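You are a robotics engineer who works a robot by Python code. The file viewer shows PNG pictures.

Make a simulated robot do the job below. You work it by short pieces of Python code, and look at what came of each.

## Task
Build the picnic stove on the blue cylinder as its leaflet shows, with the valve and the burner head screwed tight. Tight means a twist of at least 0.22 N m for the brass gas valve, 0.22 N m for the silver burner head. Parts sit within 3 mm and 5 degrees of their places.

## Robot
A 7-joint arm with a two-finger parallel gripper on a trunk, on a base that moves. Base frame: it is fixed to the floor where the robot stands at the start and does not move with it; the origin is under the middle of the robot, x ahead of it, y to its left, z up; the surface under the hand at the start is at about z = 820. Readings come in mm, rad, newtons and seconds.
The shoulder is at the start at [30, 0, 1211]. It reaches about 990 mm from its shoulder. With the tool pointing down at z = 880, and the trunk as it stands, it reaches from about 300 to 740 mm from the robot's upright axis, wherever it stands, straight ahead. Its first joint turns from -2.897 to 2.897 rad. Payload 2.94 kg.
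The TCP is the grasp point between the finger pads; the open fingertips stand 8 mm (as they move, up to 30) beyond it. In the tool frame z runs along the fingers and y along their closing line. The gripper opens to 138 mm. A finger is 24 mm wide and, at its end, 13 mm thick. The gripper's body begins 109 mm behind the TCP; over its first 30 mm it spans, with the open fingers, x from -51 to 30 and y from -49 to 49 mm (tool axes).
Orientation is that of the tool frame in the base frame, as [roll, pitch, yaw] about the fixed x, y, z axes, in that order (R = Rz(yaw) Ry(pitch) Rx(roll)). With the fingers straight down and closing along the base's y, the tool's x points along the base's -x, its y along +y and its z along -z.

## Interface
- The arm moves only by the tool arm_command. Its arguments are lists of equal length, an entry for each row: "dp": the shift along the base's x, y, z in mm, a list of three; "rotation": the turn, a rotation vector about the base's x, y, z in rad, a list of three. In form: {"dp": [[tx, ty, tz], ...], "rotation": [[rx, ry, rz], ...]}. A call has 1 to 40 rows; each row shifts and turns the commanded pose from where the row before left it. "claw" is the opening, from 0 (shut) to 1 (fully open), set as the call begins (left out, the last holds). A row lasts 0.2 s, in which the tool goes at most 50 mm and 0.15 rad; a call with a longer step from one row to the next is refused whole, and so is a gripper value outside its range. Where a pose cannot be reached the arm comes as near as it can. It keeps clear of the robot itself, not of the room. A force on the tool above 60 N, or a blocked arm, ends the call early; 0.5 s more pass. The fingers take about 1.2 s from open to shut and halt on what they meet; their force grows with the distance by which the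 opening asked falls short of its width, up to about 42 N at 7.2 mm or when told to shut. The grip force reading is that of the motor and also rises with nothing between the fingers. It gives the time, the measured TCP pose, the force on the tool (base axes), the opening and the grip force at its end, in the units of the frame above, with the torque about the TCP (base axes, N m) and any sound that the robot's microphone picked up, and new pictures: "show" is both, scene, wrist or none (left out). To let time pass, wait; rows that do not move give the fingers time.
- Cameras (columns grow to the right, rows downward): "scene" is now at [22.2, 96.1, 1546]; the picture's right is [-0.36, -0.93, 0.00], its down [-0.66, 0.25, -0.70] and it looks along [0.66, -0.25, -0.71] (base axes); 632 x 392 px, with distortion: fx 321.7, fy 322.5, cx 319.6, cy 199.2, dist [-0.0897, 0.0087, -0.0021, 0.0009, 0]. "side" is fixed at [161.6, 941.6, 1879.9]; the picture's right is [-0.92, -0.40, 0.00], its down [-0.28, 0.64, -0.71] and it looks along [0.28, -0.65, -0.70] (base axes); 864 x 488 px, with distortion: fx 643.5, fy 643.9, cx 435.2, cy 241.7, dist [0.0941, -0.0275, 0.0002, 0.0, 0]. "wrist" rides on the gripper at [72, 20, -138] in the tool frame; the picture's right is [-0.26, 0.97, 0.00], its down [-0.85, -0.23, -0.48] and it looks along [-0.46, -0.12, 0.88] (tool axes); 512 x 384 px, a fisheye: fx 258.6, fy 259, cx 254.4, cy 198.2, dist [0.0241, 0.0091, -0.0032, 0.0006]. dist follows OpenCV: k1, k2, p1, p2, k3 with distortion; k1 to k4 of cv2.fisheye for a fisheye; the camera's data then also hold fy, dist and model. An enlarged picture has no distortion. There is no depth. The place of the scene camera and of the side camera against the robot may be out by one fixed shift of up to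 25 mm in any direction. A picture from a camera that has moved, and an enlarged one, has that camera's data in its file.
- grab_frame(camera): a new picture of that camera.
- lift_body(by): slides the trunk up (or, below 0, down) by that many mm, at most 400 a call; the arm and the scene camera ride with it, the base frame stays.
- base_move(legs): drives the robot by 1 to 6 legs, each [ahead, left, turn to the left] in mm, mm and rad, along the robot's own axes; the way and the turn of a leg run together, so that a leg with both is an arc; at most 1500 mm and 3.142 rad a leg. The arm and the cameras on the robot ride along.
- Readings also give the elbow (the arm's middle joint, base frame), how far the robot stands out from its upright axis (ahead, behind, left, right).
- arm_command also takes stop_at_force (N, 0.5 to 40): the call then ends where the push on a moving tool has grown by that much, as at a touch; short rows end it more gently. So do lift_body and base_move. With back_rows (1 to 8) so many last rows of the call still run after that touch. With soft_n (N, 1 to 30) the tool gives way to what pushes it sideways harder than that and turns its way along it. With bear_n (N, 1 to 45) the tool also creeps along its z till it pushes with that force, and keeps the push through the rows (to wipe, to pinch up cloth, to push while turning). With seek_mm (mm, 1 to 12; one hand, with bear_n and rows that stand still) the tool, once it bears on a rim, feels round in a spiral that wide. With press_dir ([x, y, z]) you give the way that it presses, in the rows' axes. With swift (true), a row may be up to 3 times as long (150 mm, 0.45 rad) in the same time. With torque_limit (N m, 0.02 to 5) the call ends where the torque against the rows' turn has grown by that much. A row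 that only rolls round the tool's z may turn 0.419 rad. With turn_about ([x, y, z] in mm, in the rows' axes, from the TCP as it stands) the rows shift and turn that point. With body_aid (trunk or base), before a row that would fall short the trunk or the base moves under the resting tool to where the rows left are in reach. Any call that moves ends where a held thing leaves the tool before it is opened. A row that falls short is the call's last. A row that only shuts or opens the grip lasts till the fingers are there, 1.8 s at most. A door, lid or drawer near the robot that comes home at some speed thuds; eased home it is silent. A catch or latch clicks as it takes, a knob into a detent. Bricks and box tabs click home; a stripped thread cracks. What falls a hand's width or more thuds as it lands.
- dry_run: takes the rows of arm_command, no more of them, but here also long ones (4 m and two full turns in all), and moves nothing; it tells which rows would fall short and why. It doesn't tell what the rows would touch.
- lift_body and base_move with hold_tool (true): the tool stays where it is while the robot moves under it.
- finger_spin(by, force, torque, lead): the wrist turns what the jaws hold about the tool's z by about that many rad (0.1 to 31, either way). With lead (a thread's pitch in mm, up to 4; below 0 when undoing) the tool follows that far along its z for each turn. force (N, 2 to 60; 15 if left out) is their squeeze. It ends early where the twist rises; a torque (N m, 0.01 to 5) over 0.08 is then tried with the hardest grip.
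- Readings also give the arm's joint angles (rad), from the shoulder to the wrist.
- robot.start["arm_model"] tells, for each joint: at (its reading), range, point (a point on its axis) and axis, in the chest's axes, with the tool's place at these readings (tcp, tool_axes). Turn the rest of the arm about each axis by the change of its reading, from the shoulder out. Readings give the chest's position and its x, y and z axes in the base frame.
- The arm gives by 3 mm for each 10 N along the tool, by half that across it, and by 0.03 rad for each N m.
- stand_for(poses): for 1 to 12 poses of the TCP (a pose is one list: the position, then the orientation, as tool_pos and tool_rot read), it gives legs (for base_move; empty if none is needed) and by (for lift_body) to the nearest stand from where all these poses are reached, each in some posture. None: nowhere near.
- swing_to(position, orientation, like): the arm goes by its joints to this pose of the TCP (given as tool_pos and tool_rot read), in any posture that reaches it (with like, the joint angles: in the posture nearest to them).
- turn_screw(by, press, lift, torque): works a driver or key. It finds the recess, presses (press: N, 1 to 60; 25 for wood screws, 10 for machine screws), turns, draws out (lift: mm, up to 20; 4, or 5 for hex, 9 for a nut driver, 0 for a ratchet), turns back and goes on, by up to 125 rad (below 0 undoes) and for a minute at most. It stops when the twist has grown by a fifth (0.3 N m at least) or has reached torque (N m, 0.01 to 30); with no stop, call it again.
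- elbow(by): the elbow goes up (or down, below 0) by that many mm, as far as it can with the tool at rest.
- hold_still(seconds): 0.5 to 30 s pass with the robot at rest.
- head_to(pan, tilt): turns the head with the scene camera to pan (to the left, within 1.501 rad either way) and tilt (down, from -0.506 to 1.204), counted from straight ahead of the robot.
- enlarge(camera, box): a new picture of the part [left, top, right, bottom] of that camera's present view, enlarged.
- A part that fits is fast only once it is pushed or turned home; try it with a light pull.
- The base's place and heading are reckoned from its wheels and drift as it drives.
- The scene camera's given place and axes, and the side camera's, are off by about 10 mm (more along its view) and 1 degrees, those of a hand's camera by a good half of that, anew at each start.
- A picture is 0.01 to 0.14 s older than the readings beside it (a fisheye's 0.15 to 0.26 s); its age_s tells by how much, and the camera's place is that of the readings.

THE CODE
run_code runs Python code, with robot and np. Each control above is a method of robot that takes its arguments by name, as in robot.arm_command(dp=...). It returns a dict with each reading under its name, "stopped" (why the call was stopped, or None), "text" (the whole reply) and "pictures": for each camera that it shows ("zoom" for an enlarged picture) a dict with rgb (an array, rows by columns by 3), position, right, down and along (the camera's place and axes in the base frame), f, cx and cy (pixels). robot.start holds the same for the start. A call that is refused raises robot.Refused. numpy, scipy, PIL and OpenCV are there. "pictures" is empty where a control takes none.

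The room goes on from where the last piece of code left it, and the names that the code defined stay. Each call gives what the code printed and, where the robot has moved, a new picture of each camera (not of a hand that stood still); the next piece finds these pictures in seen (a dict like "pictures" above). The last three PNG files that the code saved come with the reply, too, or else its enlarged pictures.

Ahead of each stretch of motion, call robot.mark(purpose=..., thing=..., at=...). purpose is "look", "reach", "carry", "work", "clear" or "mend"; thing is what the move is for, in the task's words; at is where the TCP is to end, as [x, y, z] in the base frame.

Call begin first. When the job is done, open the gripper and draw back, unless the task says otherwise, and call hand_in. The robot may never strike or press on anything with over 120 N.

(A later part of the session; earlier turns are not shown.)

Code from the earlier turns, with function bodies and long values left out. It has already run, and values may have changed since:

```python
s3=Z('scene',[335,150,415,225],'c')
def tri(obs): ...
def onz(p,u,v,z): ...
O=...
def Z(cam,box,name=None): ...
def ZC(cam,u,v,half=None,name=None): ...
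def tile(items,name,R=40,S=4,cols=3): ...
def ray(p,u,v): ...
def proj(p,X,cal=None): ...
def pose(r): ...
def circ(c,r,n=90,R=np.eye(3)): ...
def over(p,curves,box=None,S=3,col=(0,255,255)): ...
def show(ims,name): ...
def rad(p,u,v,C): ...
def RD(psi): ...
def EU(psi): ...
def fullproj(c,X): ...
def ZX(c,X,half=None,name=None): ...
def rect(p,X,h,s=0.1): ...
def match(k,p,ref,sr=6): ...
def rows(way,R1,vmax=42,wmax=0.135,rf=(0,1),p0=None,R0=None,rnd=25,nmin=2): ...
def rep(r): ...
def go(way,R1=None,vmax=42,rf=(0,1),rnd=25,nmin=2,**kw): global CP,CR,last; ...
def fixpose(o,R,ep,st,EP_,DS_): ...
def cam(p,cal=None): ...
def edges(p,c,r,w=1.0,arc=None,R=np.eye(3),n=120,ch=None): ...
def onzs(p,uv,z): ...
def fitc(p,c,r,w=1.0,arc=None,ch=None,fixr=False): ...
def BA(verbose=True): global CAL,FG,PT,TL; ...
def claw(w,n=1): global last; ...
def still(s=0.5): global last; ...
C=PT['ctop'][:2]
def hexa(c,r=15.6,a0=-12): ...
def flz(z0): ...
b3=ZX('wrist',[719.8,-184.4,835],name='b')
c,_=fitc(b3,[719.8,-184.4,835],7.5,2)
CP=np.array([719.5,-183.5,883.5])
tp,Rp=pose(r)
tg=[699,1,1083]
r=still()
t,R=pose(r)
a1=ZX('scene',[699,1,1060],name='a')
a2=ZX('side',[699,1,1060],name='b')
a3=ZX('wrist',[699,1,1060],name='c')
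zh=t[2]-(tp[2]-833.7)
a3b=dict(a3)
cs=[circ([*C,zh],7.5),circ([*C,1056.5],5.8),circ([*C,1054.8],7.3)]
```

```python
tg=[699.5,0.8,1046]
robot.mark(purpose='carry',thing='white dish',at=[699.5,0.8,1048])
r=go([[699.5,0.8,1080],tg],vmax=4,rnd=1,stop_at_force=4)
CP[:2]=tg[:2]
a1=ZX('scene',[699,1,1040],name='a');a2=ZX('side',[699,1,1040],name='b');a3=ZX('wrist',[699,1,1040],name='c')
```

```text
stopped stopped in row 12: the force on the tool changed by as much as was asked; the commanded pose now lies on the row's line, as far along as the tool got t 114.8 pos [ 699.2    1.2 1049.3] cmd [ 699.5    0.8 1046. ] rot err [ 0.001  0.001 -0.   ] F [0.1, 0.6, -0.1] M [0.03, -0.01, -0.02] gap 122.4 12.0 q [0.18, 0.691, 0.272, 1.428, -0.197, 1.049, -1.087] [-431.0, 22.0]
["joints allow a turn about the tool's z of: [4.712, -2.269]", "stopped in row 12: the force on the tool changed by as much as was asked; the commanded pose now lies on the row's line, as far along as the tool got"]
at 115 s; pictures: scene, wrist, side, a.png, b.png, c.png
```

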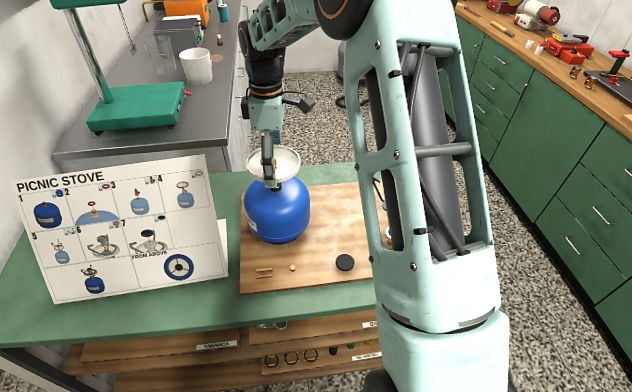

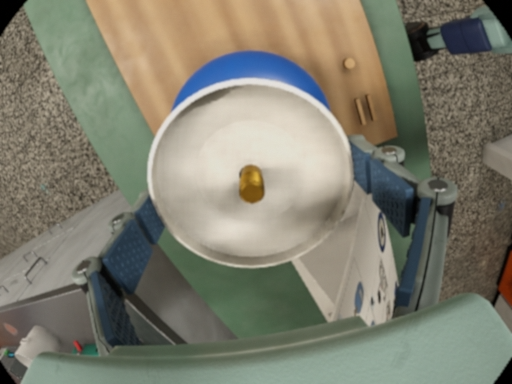

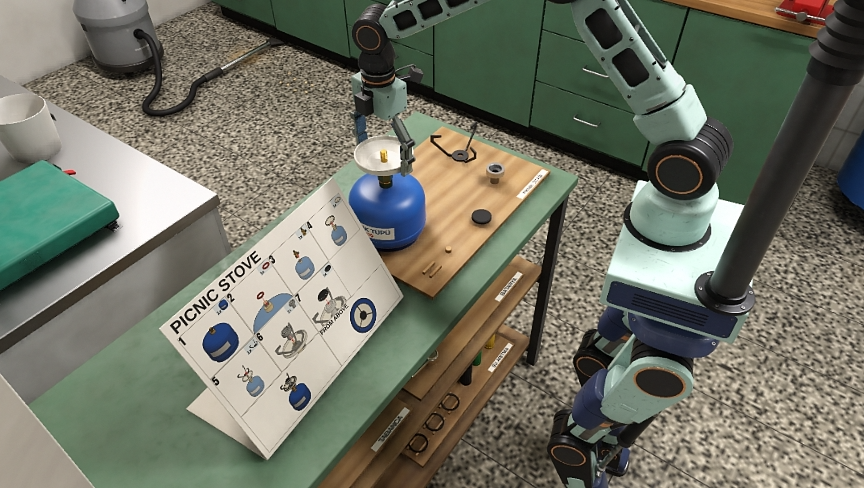

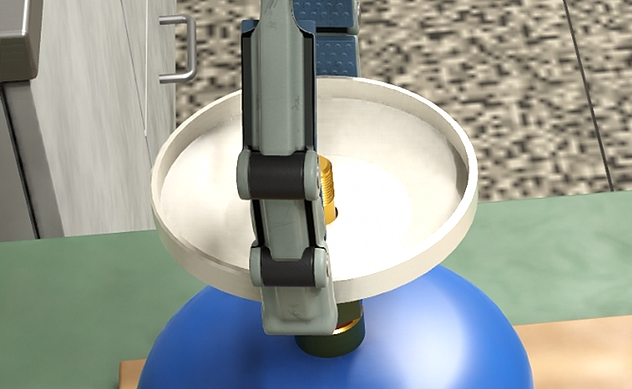

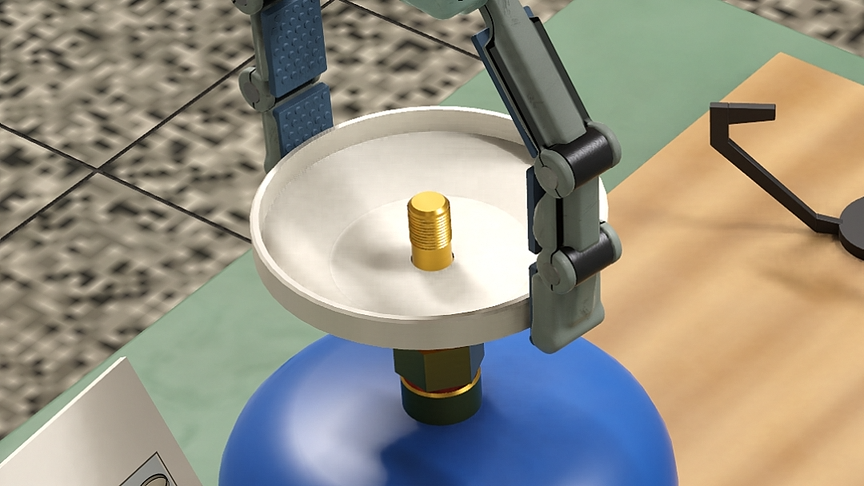

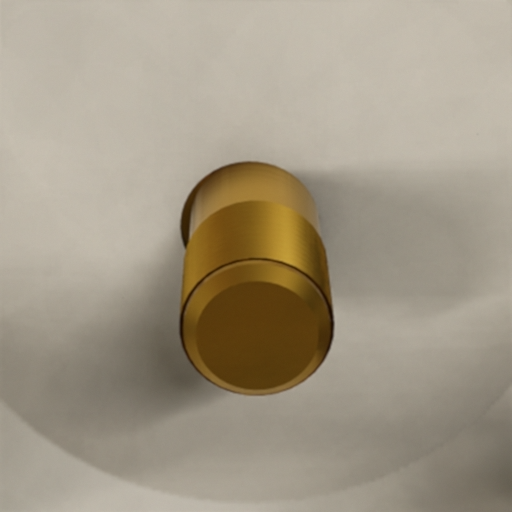

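```python
S0=PT['sup'].copy()
pw=[o[0] for o in O['sup'] if o[0]['cam']=='wrist'][0]
def supmodel(c,a0):
    cs=[circ([c[0],c[1],c[2]],22,60),circ([c[0],c[1],c[2]-6],22,60),circ(c,7.5,24)]
    for a in np.radians(a0+np.array([0,120,240])):
        u=np.array([np.cos(a),np.sin(a),0]);z=np.array([0,0,1.])
        K=[c+u*r_+z*h for r_,h in[(22,0),(32,2),(75,40),(75,59.5),(50.8,59.5)]]
        cs.append(np.vstack([np.linspace(K[i],K[i+1],10) for i in range(4)]))
    return cs
b2=ZX('side',S0+[0,0,25])
show([over(p,supmodel(S0,20)) for p in (s3,b2,pw)],'a')
e2=ZX('side',[699,1,890],half=(90,50),name='b')
Z('scene',[72,228,122,264],'c');
```

```text
at 115 s; pictures: a.png, b.png, c.png
```

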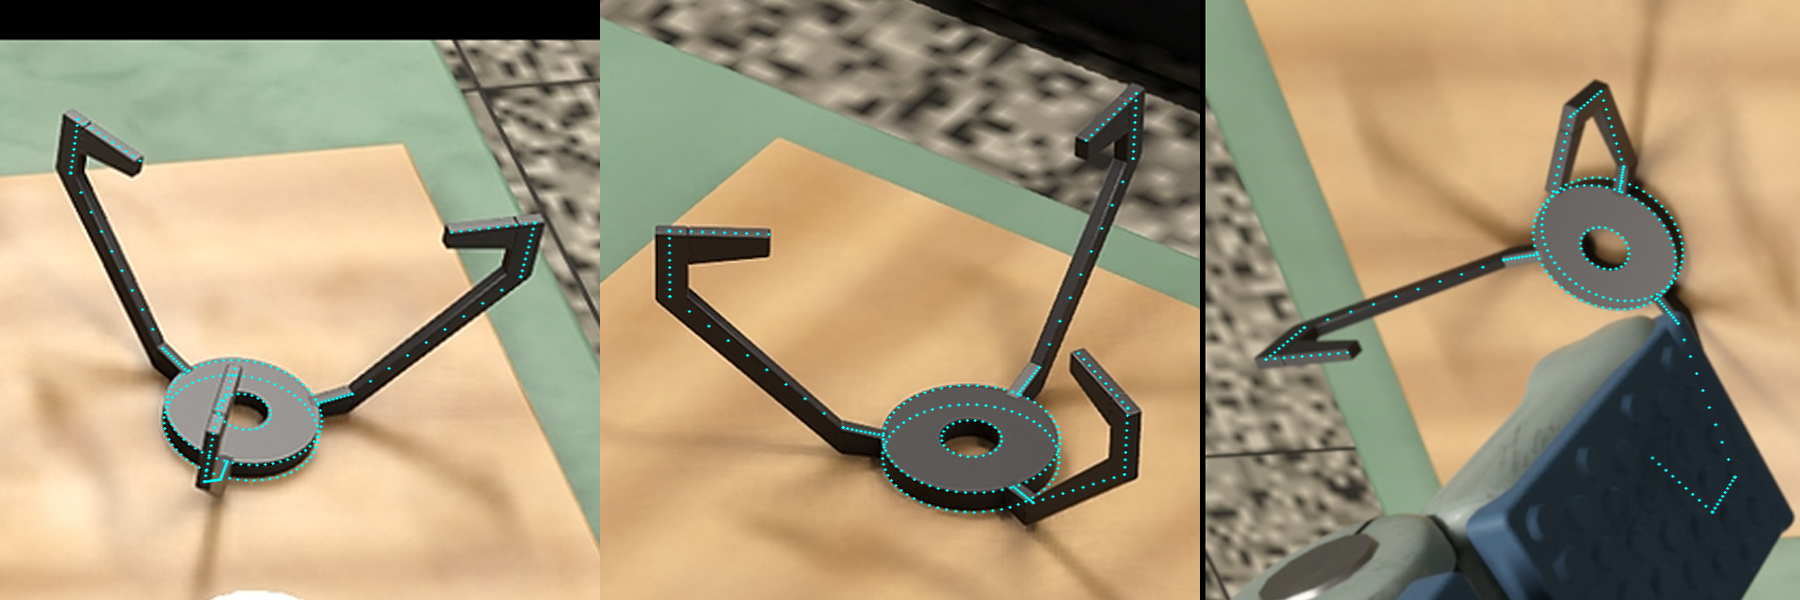

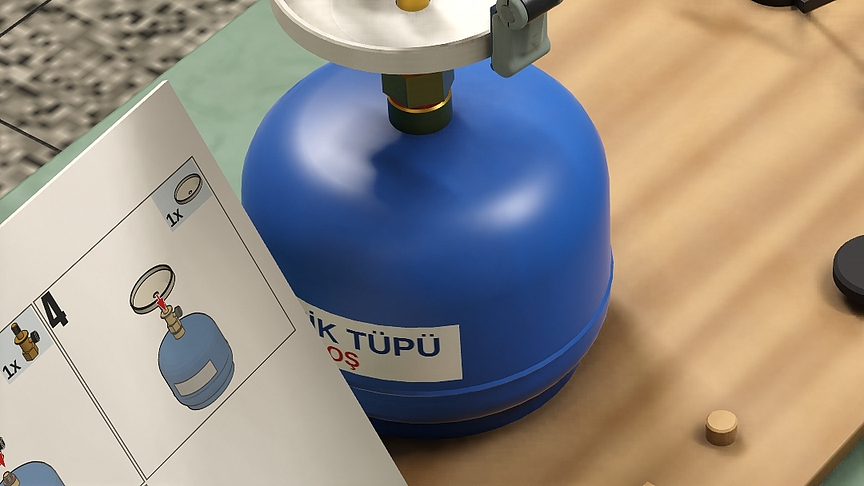

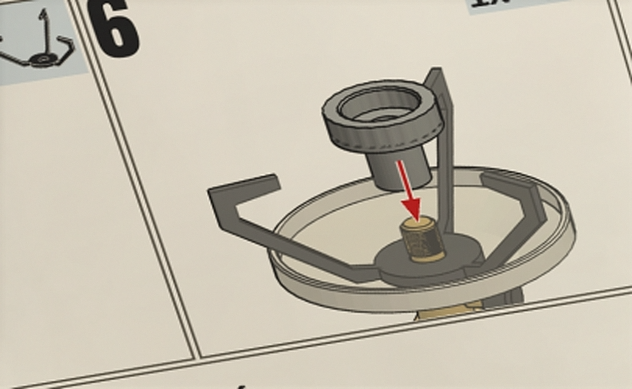

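```python
o,d=ray(e2,335,357);oo=o[:2]-C
tt=np.roots([d[:2]@d[:2],2*oo@d[:2],oo@oo-87**2]).min();q=oo+d[:2]*tt;print('label',np.degrees(np.arctan2(q[1],q[0])))
CP[2]=1048.5
robot.mark(purpose='clear',thing='white dish',at=[699,-5,1100])
r=claw(138.3)
r=go([[699.5,0.8,1080],[697,-15,1100]],rnd=15)
ux=np.array([np.cos(np.radians(260)),np.sin(np.radians(260)),0])
tg=S0+5*ux;tg[2]=862.3
robot.mark(purpose='reach',thing='black pan support',at=tg.tolist())
r=go([[tg[0],tg[1],1060],[tg[0],tg[1],885]],RD(80),claw=56/138.3,rnd=80,rf=(0,0.7))
r=still()
t,R=pose(r)
b3=ZX('wrist',S0,half=(70,70),name='b');c,_=fitc(b3,S0,7.5,2);print(c-t,(c-t)@R)
b2=ZX('side',S0+[0,0,25],name='a')
```

```text
label 86.86355896498956
stopped None t 115.6 pos [ 699.1    1.3 1049.2] cmd [ 699.5    0.8 1048.5] rot err [ 0.001  0.001 -0.   ] F [-0.5, -0.3, -0.2] M [-0.02, -0.01, -0.02] gap 138.0 0.1 q [0.18, 0.691, 0.272, 1.428, -0.199, 1.049, -1.087] [-431.0, 22.0]
['mean force: [0.45, -0.2, 0.53]', "joints allow a turn about the tool's z of: [4.712, -2.269]"]
stopped None t 116.5 pos [ 697.9  -15.  1101.5] cmd [ 697.  -15. 1100.] rot err [ 0.003 -0.    -0.   ] F [-0.5, -0.5, -0.1] M [0.01, 0.02, -0.03] gap 138.0 0.1 q [0.213, 0.628, 0.283, 1.381, -0.178, 1.155, -1.131] [-431.0, 22.0]
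["joints allow a turn about the tool's z of: [4.887, -2.269]"]
stopped None t 119.9 pos [ 649.5 -325.8  886.9] cmd [ 649.967 -326.589  885.   ] rot err [-0.    -0.002  0.002] F [-1.1, 0.4, 0.0] M [-0.03, -0.03, -0.03] gap 55.7 0.1 q [0.682, 1.056, 0.213, 1.241, -0.244, 0.869, -1.813] [-431.0, 22.0]
["joints allow a turn about the tool's z of: [5.411, -1.571]"]
stopped None t 120.4 pos [ 649.5 -325.9  887.1] cmd [ 649.967 -326.589  885.   ] rot err [-0.    -0.002  0.002] F [0.3, 0.1, 0.6] M [0.01, 0.03, -0.01] gap 55.7 0.0 q [0.682, 1.054, 0.213, 1.243, -0.244, 0.869, -1.813] [-431.0, 22.0]
['mean force: [-0.02, 0.39, 0.11]']
fit wrist [ 651.109 -319.916  837.902] 7.5 mad 0.04 120
[  1.609   5.984 -49.198] [-6.171 -0.481 49.198]
at 120 s; pictures: scene, wrist, side, b.png, a.png
```

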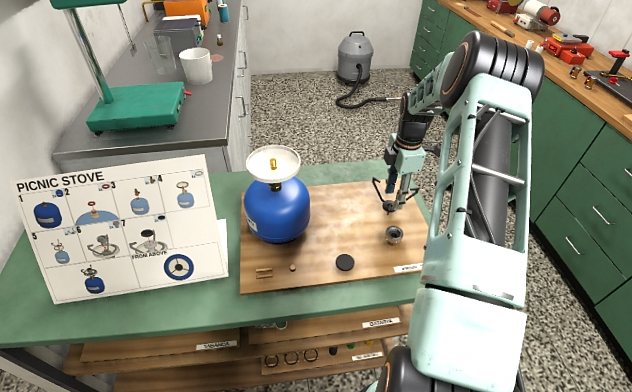

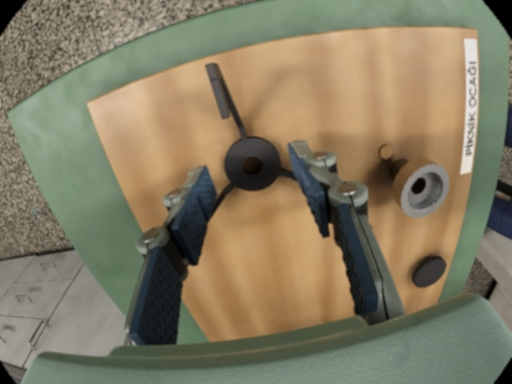

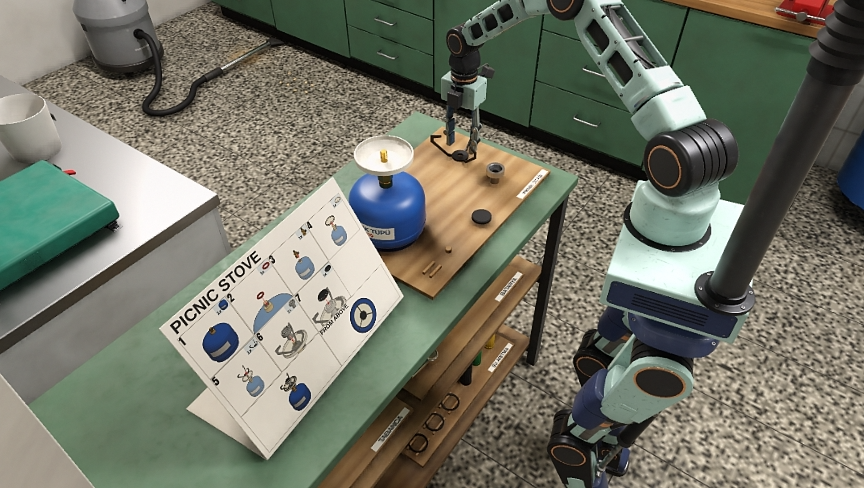

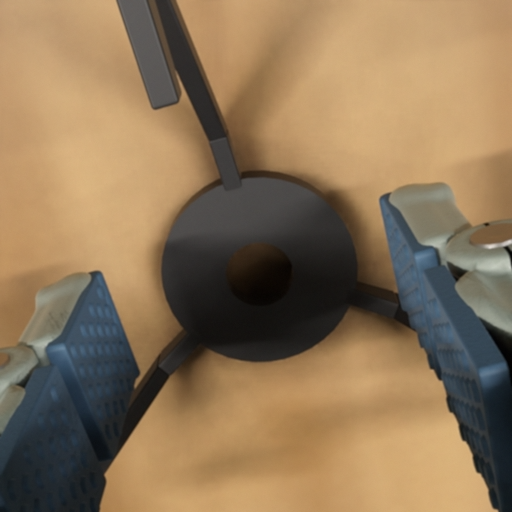

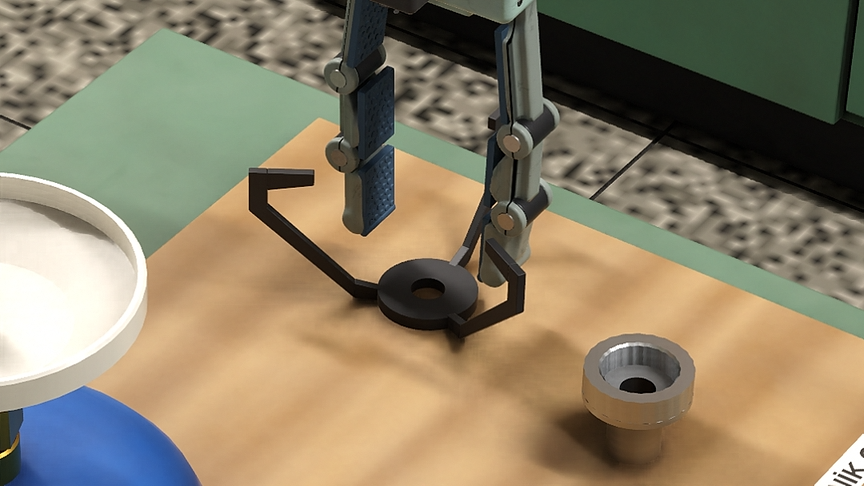

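```python
CP=CP+[0,0.4,1.3]
r=go([[CP[0]+0.7,CP[1]+1.2,862.4]],vmax=8,stop_at_force=5)
r=claw(38,3)
tp,Rp=pose(r)
b3=ZX('wrist',S0,half=(70,70),name='b');c,_=fitc(b3,S0,7.5,2);print(c-tp,(c-tp)@Rp);hub=(c-tp)@Rp
b2=ZX('side',S0+[0,0,25],name='a')
```

```text
stopped None t 121.8 pos [ 650.5 -325.6  862. ] cmd [ 650.667 -324.989  862.4  ] rot err [0.001 0.    0.002] F [0.5, -0.7, -0.2] M [0.02, -0.01, -0.02] gap 55.0 0.1 q [0.677, 1.1, 0.208, 1.229, -0.25, 0.838, -1.81] [-431.0, 22.0]
["joints allow a turn about the tool's z of: [5.411, -1.571]"]
stopped None t 123.0 pos [ 650.4 -325.3  861.9] cmd [ 650.667 -324.989  862.4  ] rot err [0.    0.001 0.002] F [0.2, -0.4, -0.1] M [0.02, -0.02, -0.01] gap 44.1 25.3 q [0.677, 1.1, 0.206, 1.229, -0.251, 0.84, -1.81] [-431.0, 22.0]
['mean force: [0.09, -0.3, 0.16]', "joints allow a turn about the tool's z of: [5.411, -1.571]"]
fit wrist [ 651.332 -321.081  837.902] 7.48 mad 0.041 120
[  0.932   4.219 -23.998] [-4.316 -0.209 23.997]
at 123 s; pictures: scene, wrist, side, b.png, a.png
```

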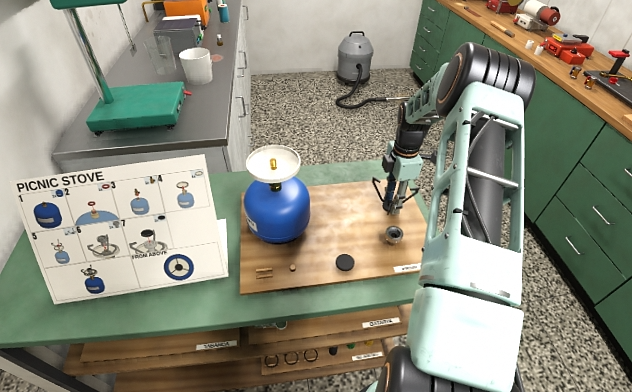

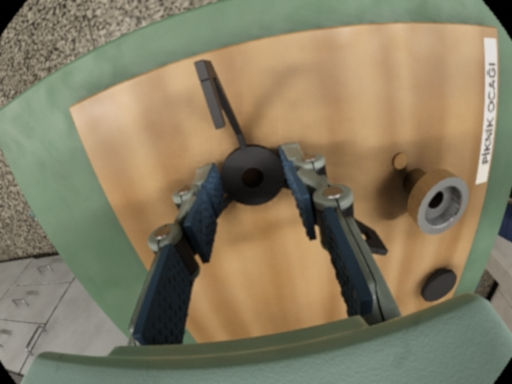

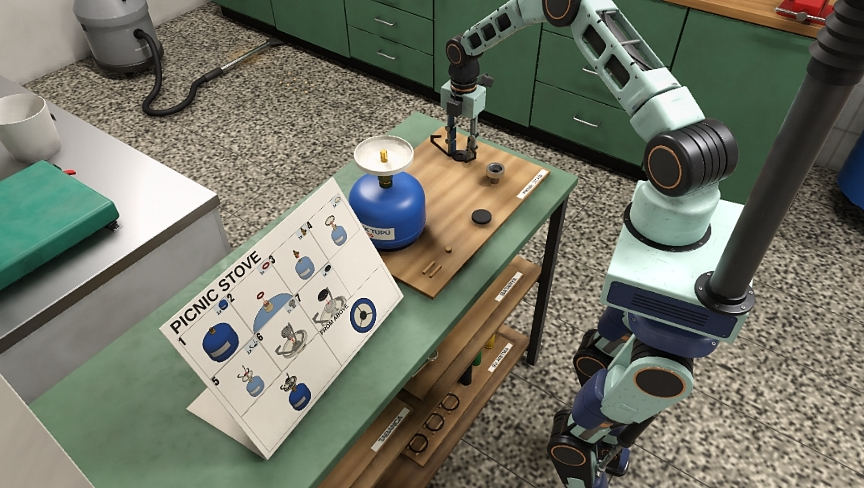

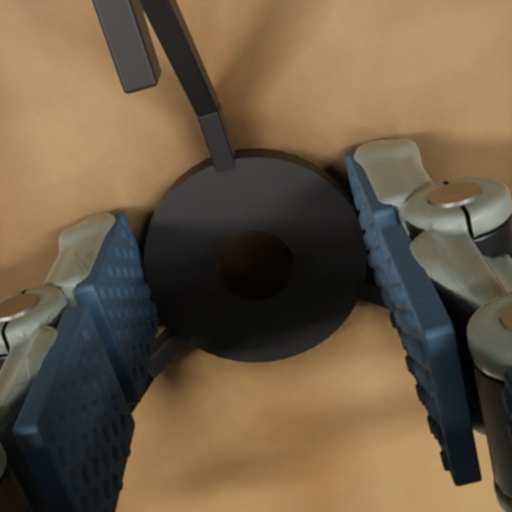

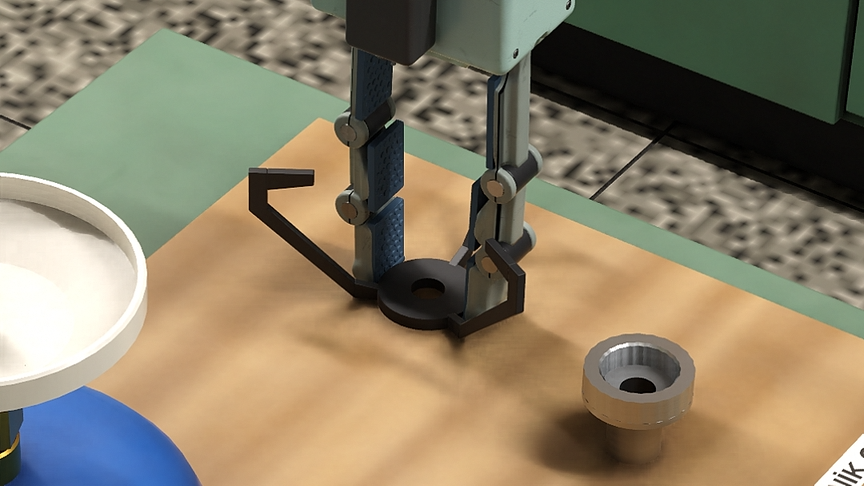

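```python
bw=ZX('wrist',PT['btop']-[0,0,20],half=(65,65),name='a')
R1=RD(87)
tg=np.array([699.3,1.0,0])-R1@hub;tg[2]=1093
robot.mark(purpose='carry',thing='black pan support',at=[tg[0],tg[1],1061])
r=go([[CP[0],CP[1],1000],[670,-190,1120],[tg[0],tg[1],1120],tg],R1,rnd=60,rf=(0.2,0.9))
r=still()
t,R=pose(r)
a1=ZX('scene',[699,1,1070]);a2=ZX('side',[699,1,1070],name='b');a3=ZX('wrist',[699,1,1065])
zh=t[2]-24
a3b=dict(a3);a3b['rgb']=(255*(a3['rgb']/255.)**0.5).astype(np.uint8)
c,_=fitc(a3b,t+R@hub,7.5,1.0);print((c-t)@R)
fitc(a3b,[699.6,1,1054.8],7.4,1.2,arc=[(30,130)],fixr=True)
cs=[circ([*C,zh],7.5),circ([*C,zh],22),circ([*C,1054.8],7.4)]
show([over(p,cs) for p in (a1,a2,a3b)],'c')
```

```text
stopped None t 126.9 pos [ 698.9   -3.4 1093. ] cmd [ 698.865   -3.299 1093.   ] rot err [0.003 0.    0.   ] F [0.6, 0.4, -0.5] M [0.02, 0.01, -0.03] gap 44.1 25.1 q [0.232, 0.648, 0.346, 1.384, -0.223, 1.147, -1.377] [-431.0, 22.0]
["joints allow a turn about the tool's z of: [5.061, -2.094]"]
stopped None t 127.4 pos [ 699.    -3.6 1092.9] cmd [ 698.865   -3.299 1093.   ] rot err [0.003 0.    0.001] F [0.6, 1.2, -0.7] M [-0.02, -0.03, -0.02] gap 44.1 25.3 q [0.232, 0.648, 0.346, 1.384, -0.223, 1.147, -1.377] [-431.0, 22.0]
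['mean force: [0.04, 0.34, -1.48]']
fit wrist [ 699.45     0.503 1068.916] 7.52 mad 0.041 116
[-4.048 -0.253 23.997]
fit wrist [ 699.135    0.031 1054.8  ] 7.4 mad 0.075 31
at 127 s; pictures: scene, wrist, side, a.png, b.png, c.png
```

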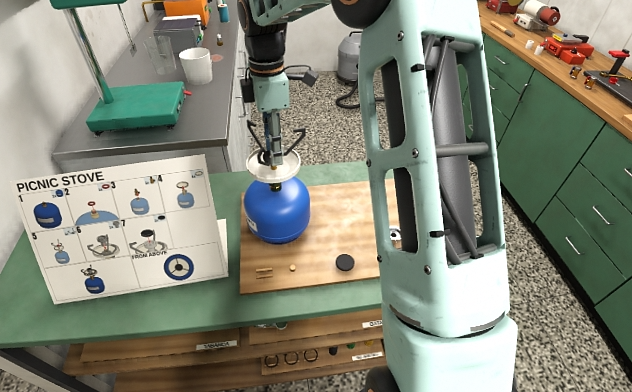

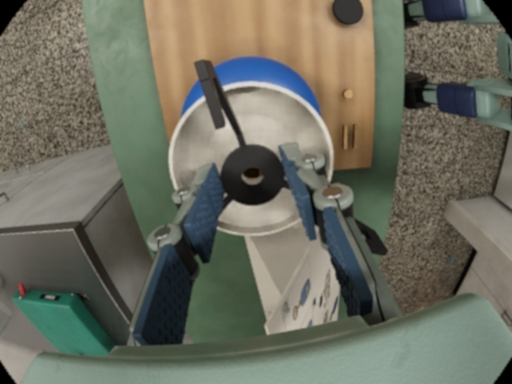

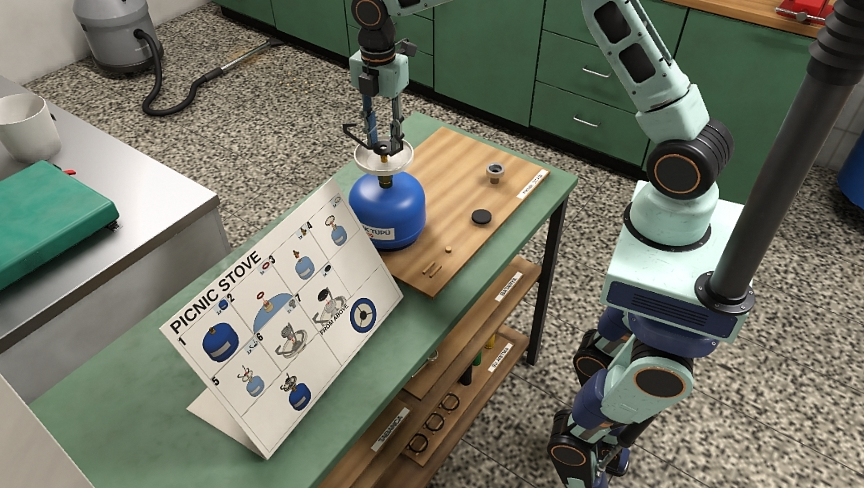

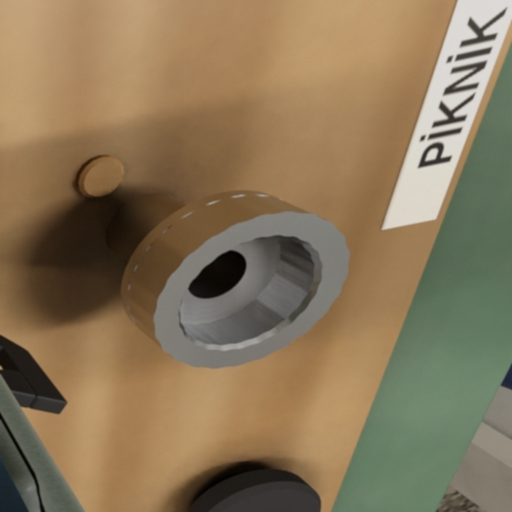

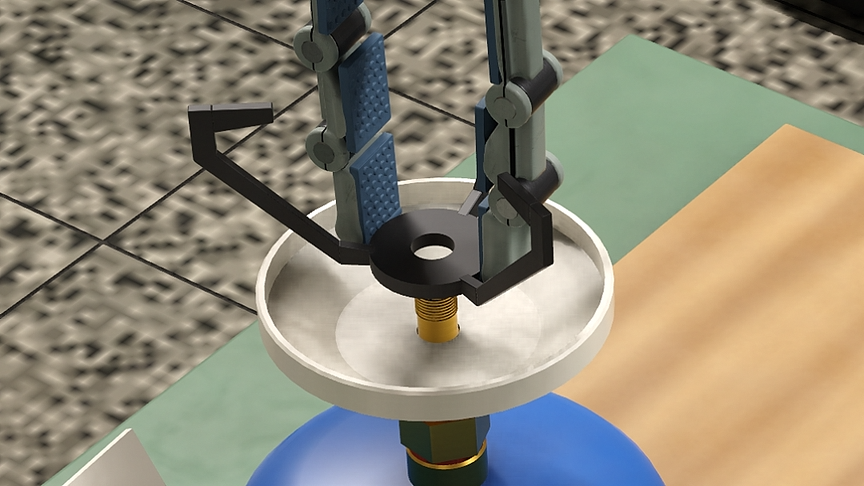

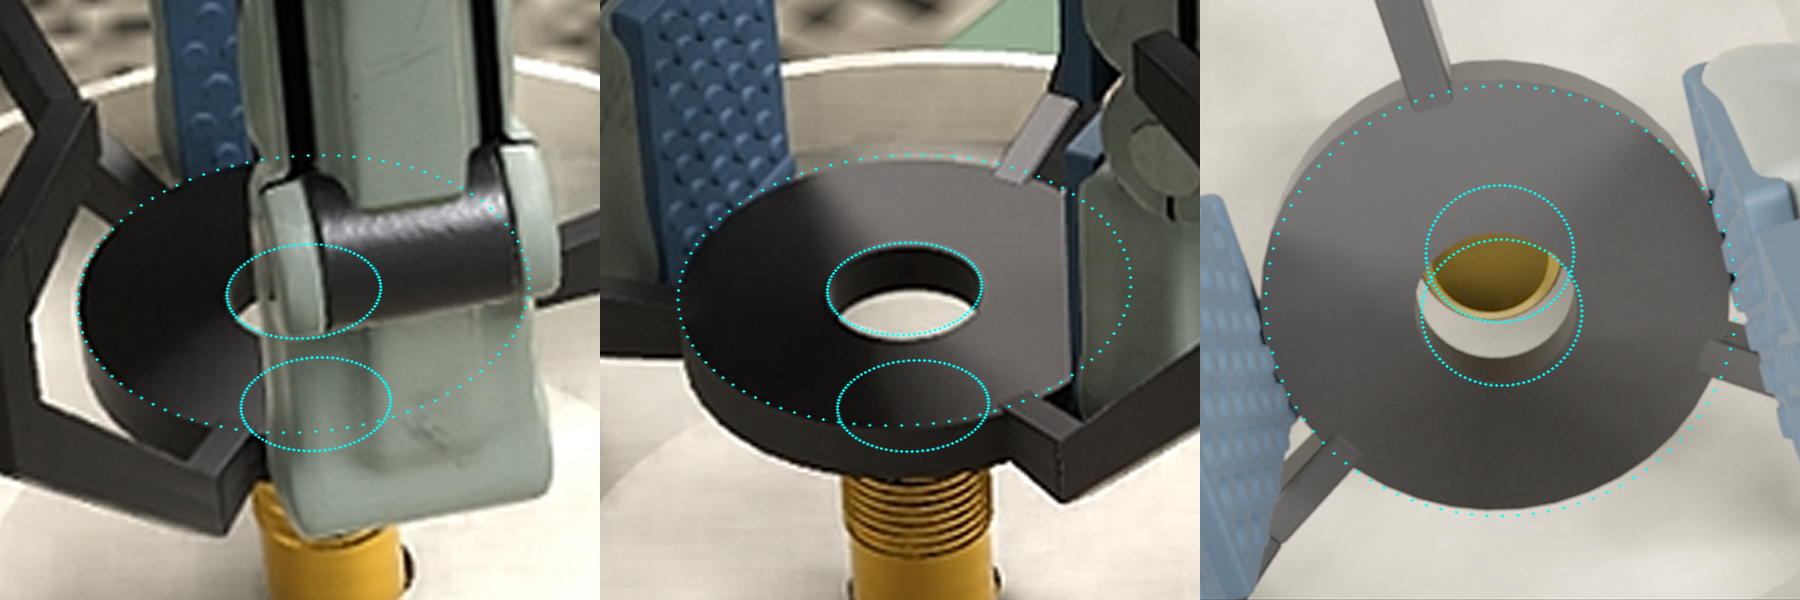

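```python
tg=[CP[0]-0.1,CP[1]-0.2,1057.5]
robot.mark(purpose='carry',thing='black pan support',at=[tg[0],tg[1],1060])
r=go([tg],vmax=4,stop_at_force=4)
CP[:2]=tg[:2]
a1=ZX('scene',[699,1,1050],name='a');a2=ZX('side',[699,1,1050],name='b');a3=ZX('wrist',[699,1,1040],half=(70,70),name='c')
```

```text
stopped stopped in row 11: the force on the tool changed by as much as was asked; the commanded pose now lies on the row's line, as far along as the tool got t 130.1 pos [ 699.2   -4.3 1062.6] cmd [ 698.765   -3.499 1057.5  ] rot err [0.003 0.    0.001] F [-0.9, 0.3, 0.3] M [0.01, 0.01, -0.02] gap 44.1 24.8 q [0.229, 0.681, 0.337, 1.421, -0.234, 1.08, -1.37] [-431.0, 22.0]
["joints allow a turn about the tool's z of: [5.061, -2.094]", "stopped in row 11: the force on the tool changed by as much as was asked; the commanded pose now lies on the row's line, as far along as the tool got"]
at 130 s; pictures: scene, wrist, side, a.png, b.png, c.png
```

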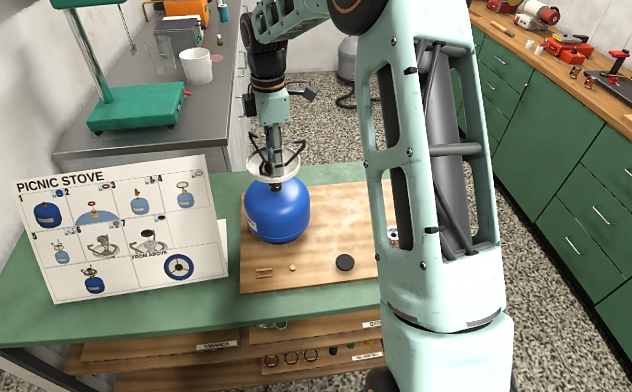

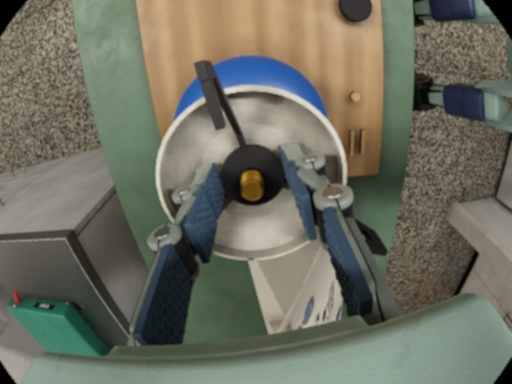

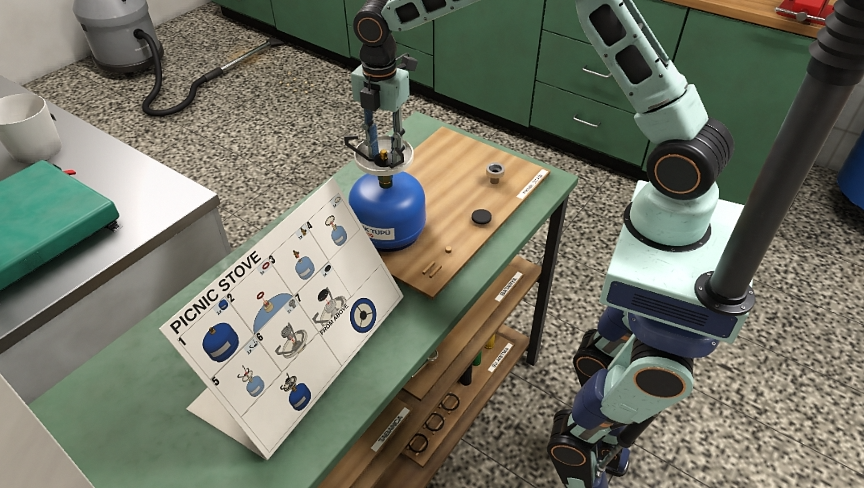

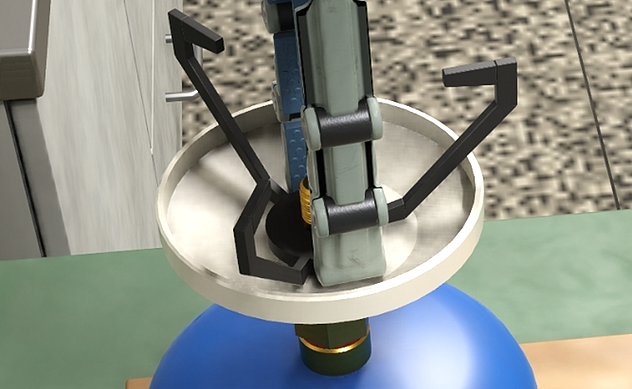

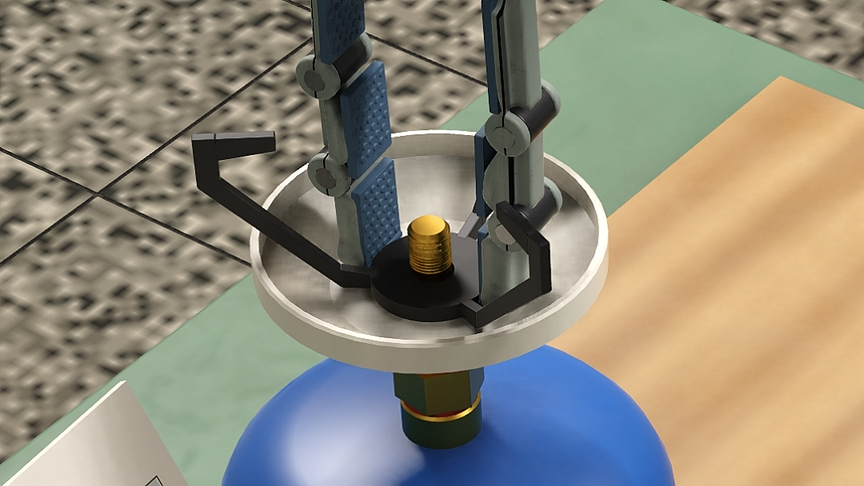

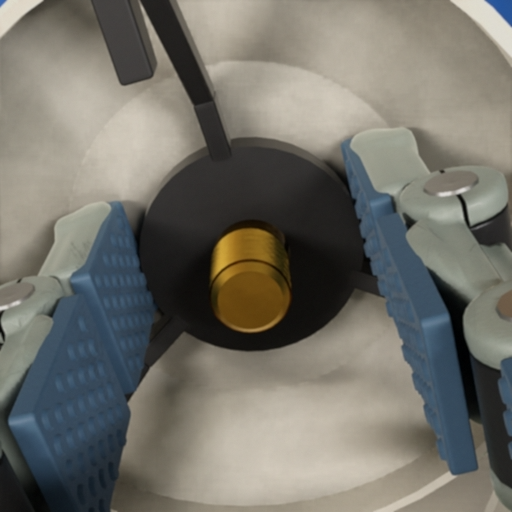

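```python
CP[2]=1062
robot.mark(purpose='clear',thing='black pan support',at=[CP[0],CP[1],1150])
r=go([CP+[0,0,2.5]],nmin=4,claw=56/138.3)
B=np.array([534.4,-261,874.1])
robot.mark(purpose='reach',thing='silver burner head',at=[B[0],B[1],893])
r=go([[CP[0],CP[1],1160],[600,-160,1150],[B[0],B[1],1020],[B[0],B[1],915]],RD(70),rnd=35,rf=(0.3,0.8))
r=still()
t,R=pose(r)
b3=ZX('wrist',B,half=(60,60),name='c')
c,_=fitc(b3,B,23,2,arc=[(-30,170)]);c2,_=fitc(b3,B,17,1.2);print(c-t,c2-t)
a1=ZX('scene',[699,1,1060]);a2=ZX('side',[699,1,1060])
cs=supmodel(np.array([*C,1036.2]),27)+[circ([*C,1052.5],61.8)]
show([over(p,cs) for p in (a1,a2)],'a')
b1=ZX('scene',B);b2=ZX('side',B)
cs=[circ(B,23),circ(B,17),circ(B-[0,0,14],23),circ(B-[0,0,42.4],12)]
show([over(p,cs) for p in (b1,b2,b3)],'b')
```

```text
stopped None t 131.4 pos [ 699.9   -4.  1066. ] cmd [ 698.765   -3.499 1064.5  ] rot err [0.003 0.    0.   ] F [-0.3, -0.8, 0.5] M [0.01, 0.02, 0.04] gap 55.9 0.1 q [0.229, 0.679, 0.337, 1.417, -0.234, 1.086, -1.37] [-431.0, 22.0]
["joints allow a turn about the tool's z of: [5.061, -2.094]"]
stopped None t 135.3 pos [ 535.6 -261.4  915.2] cmd [ 534.4 -261.   915. ] rot err [0.    0.001 0.002] F [-0.4, -0.3, -0.3] M [0.02, 0.02, 0.02] gap 55.9 0.0 q [0.689, 0.719, 0.147, 1.847, -0.175, 0.588, -1.653] [-431.0, 22.0]
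["joints allow a turn about the tool's z of: [5.585, -2.094]"]
stopped None t 135.8 pos [ 535.6 -261.4  915.4] cmd [ 534.4 -261.   915. ] rot err [-0.    -0.001  0.002] F [-0.3, 0.2, 0.6] M [0.02, -0.03, -0.01] gap 55.9 0.0 q [0.689, 0.719, 0.147, 1.847, -0.176, 0.588, -1.653] [-431.0, 22.0]
['mean force: [-0.03, 0.08, -0.01]']
fit wrist [ 535.045 -262.959  874.1  ] 22.83 mad 0.117 67
fit wrist [ 534.967 -262.804  874.1  ] 16.83 mad 0.083 74
[ -0.555  -1.559 -41.3  ] [ -0.633  -1.404 -41.3  ]
at 136 s; pictures: scene, wrist, side, c.png, a.png, b.png
```

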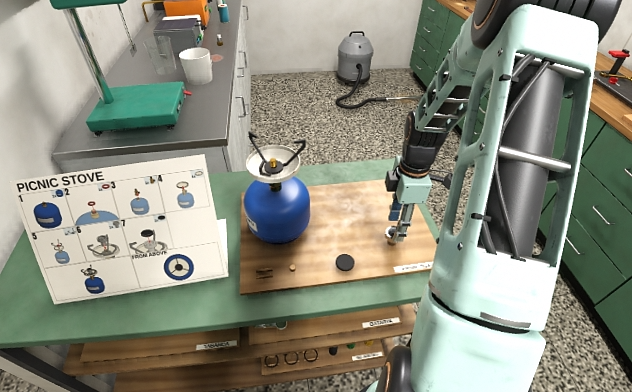

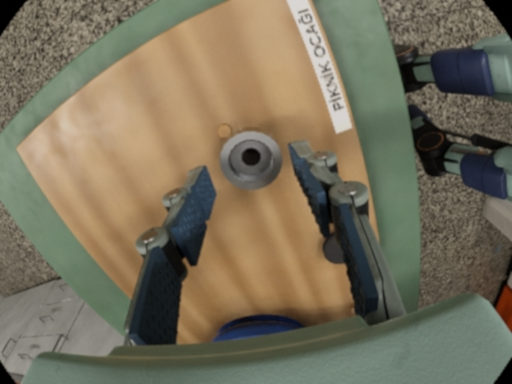

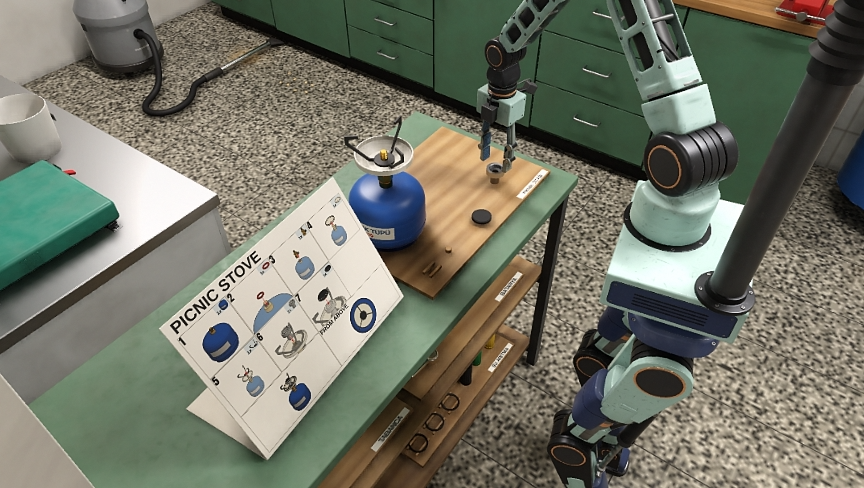

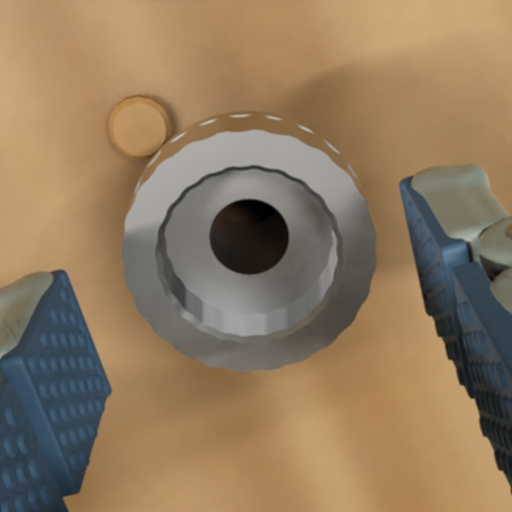

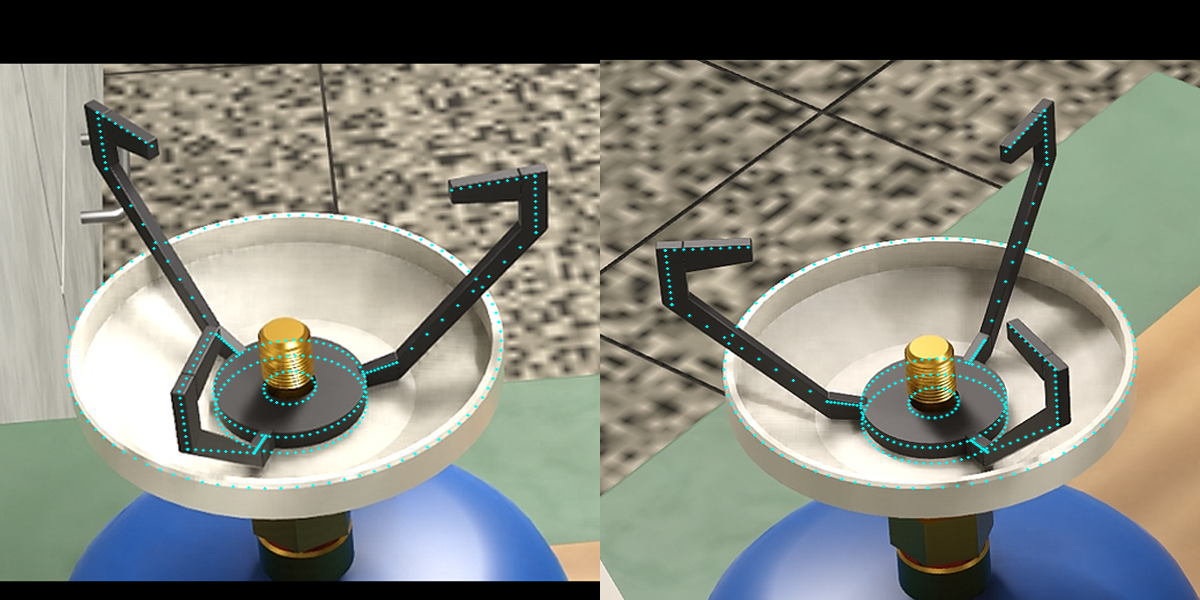

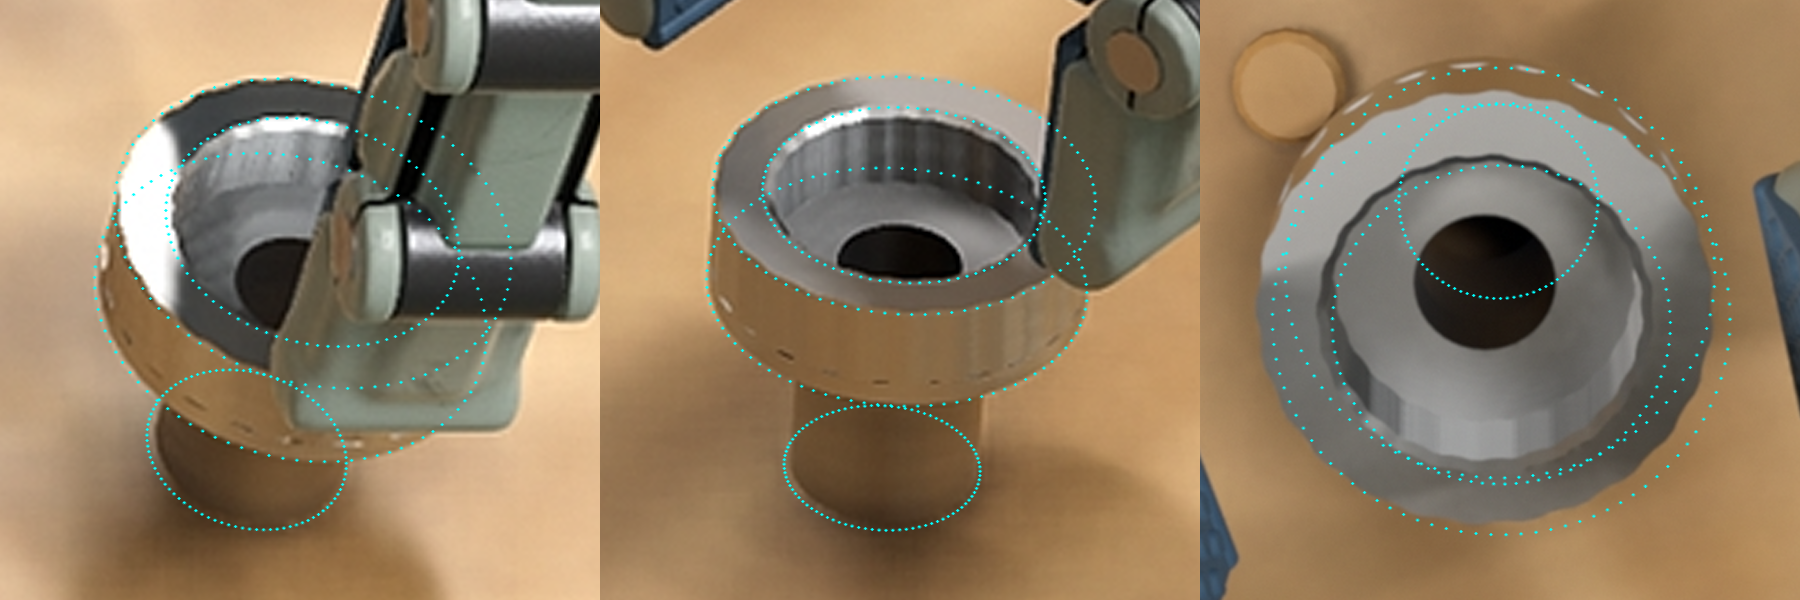

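```python
CP=CP+[0.4,-0.1,0.7]
r=go([[CP[0]-0.3,CP[1]-1.0,892.8]],vmax=14)
r=claw(40,3)
assert 43<r['finger_gap']<48
tp,Rp=pose(r)
b3=ZX('wrist',B,half=(60,60));c,_=fitc(b3,[tp[0],tp[1],874.1],17,1.2);bur=(c-tp)@Rp;print(bur)
tg=[699.2,1.0,1124]
robot.mark(purpose='carry',thing='silver burner head',at=[699.2,1,1104])
r=go([[CP[0],CP[1],1020],[600,-160,1170],[699.2,1,1172],tg],rnd=35)
r=still()
t,R=pose(r)
a1=ZX('scene',[699,1,1080]);a2=ZX('side',[699,1,1080],name='b');a3=ZX('wrist',[699,1,1090],half=(65,65))
zt=t[2]-bur[2]
c,_=fitc(a3,t+R@bur,17,1.0);print((c-t)@R)
cs=[circ([*C,zt],23),circ([*C,zt],17),circ([*C,zt-14],23),circ([*C,zt-42.4],11.6),circ([*C,1037.2],7.5,30)]
show([over(p,cs) for p in (a1,a2,a3)],'c')
```

```text
stopped None t 136.7 pos [ 533.8 -262.7  893.1] cmd [ 534.5 -262.1  892.8] rot err [0.    0.001 0.002] F [0.2, 0.6, 0.6] M [-0.02, -0.02, 0.04] gap 55.9 0.0 q [0.684, 0.768, 0.138, 1.84, -0.187, 0.545, -1.648] [-431.0, 22.0]
["joints allow a turn about the tool's z of: [5.585, -2.094]"]
stopped None t 137.8 pos [ 533.6 -262.7  893.1] cmd [ 534.5 -262.1  892.8] rot err [-0.002  0.001  0.002] F [0.9, -1.0, 0.7] M [0.0, -0.02, -0.01] gap 45.1 24.6 q [0.684, 0.768, 0.138, 1.84, -0.187, 0.545, -1.648] [-431.0, 22.0]
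['mean force: [0.01, -0.29, 0.16]', "joints allow a turn about the tool's z of: [5.585, -2.094]"]
fit wrist [ 533.603 -262.078  874.1  ] 16.12 mad 0.131 115
[-0.624  0.198 18.999]
stopped None t 141.7 pos [ 700.3    1.  1123.3] cmd [ 699.2    1.  1124. ] rot err [-0.002  0.001  0.002] F [0.2, 0.2, -0.5] M [-0.05, -0.01, 0.02] gap 45.1 24.1 q [0.194, 0.618, 0.305, 1.337, -0.188, 1.216, -1.098] [-431.0, 22.0]
["joints allow a turn about the tool's z of: [4.712, -2.269]"]
stopped None t 142.2 pos [ 700.3    1.2 1123.8] cmd [ 699.2    1.  1124. ] rot err [-0.002  0.001  0.002] F [-0.6, -0.1, -0.4] M [-0.01, 0.0, 0.01] gap 45.1 24.0 q [0.194, 0.616, 0.305, 1.335, -0.187, 1.216, -1.098] [-431.0, 22.0]
['mean force: [-0.31, -0.03, -0.61]']
fit wrist [ 699.877    1.372 1104.8  ] 16.84 mad 0.09 120
[-0.056  0.445 19.   ]
at 142 s; pictures: scene, wrist, side, b.png, c.png
```

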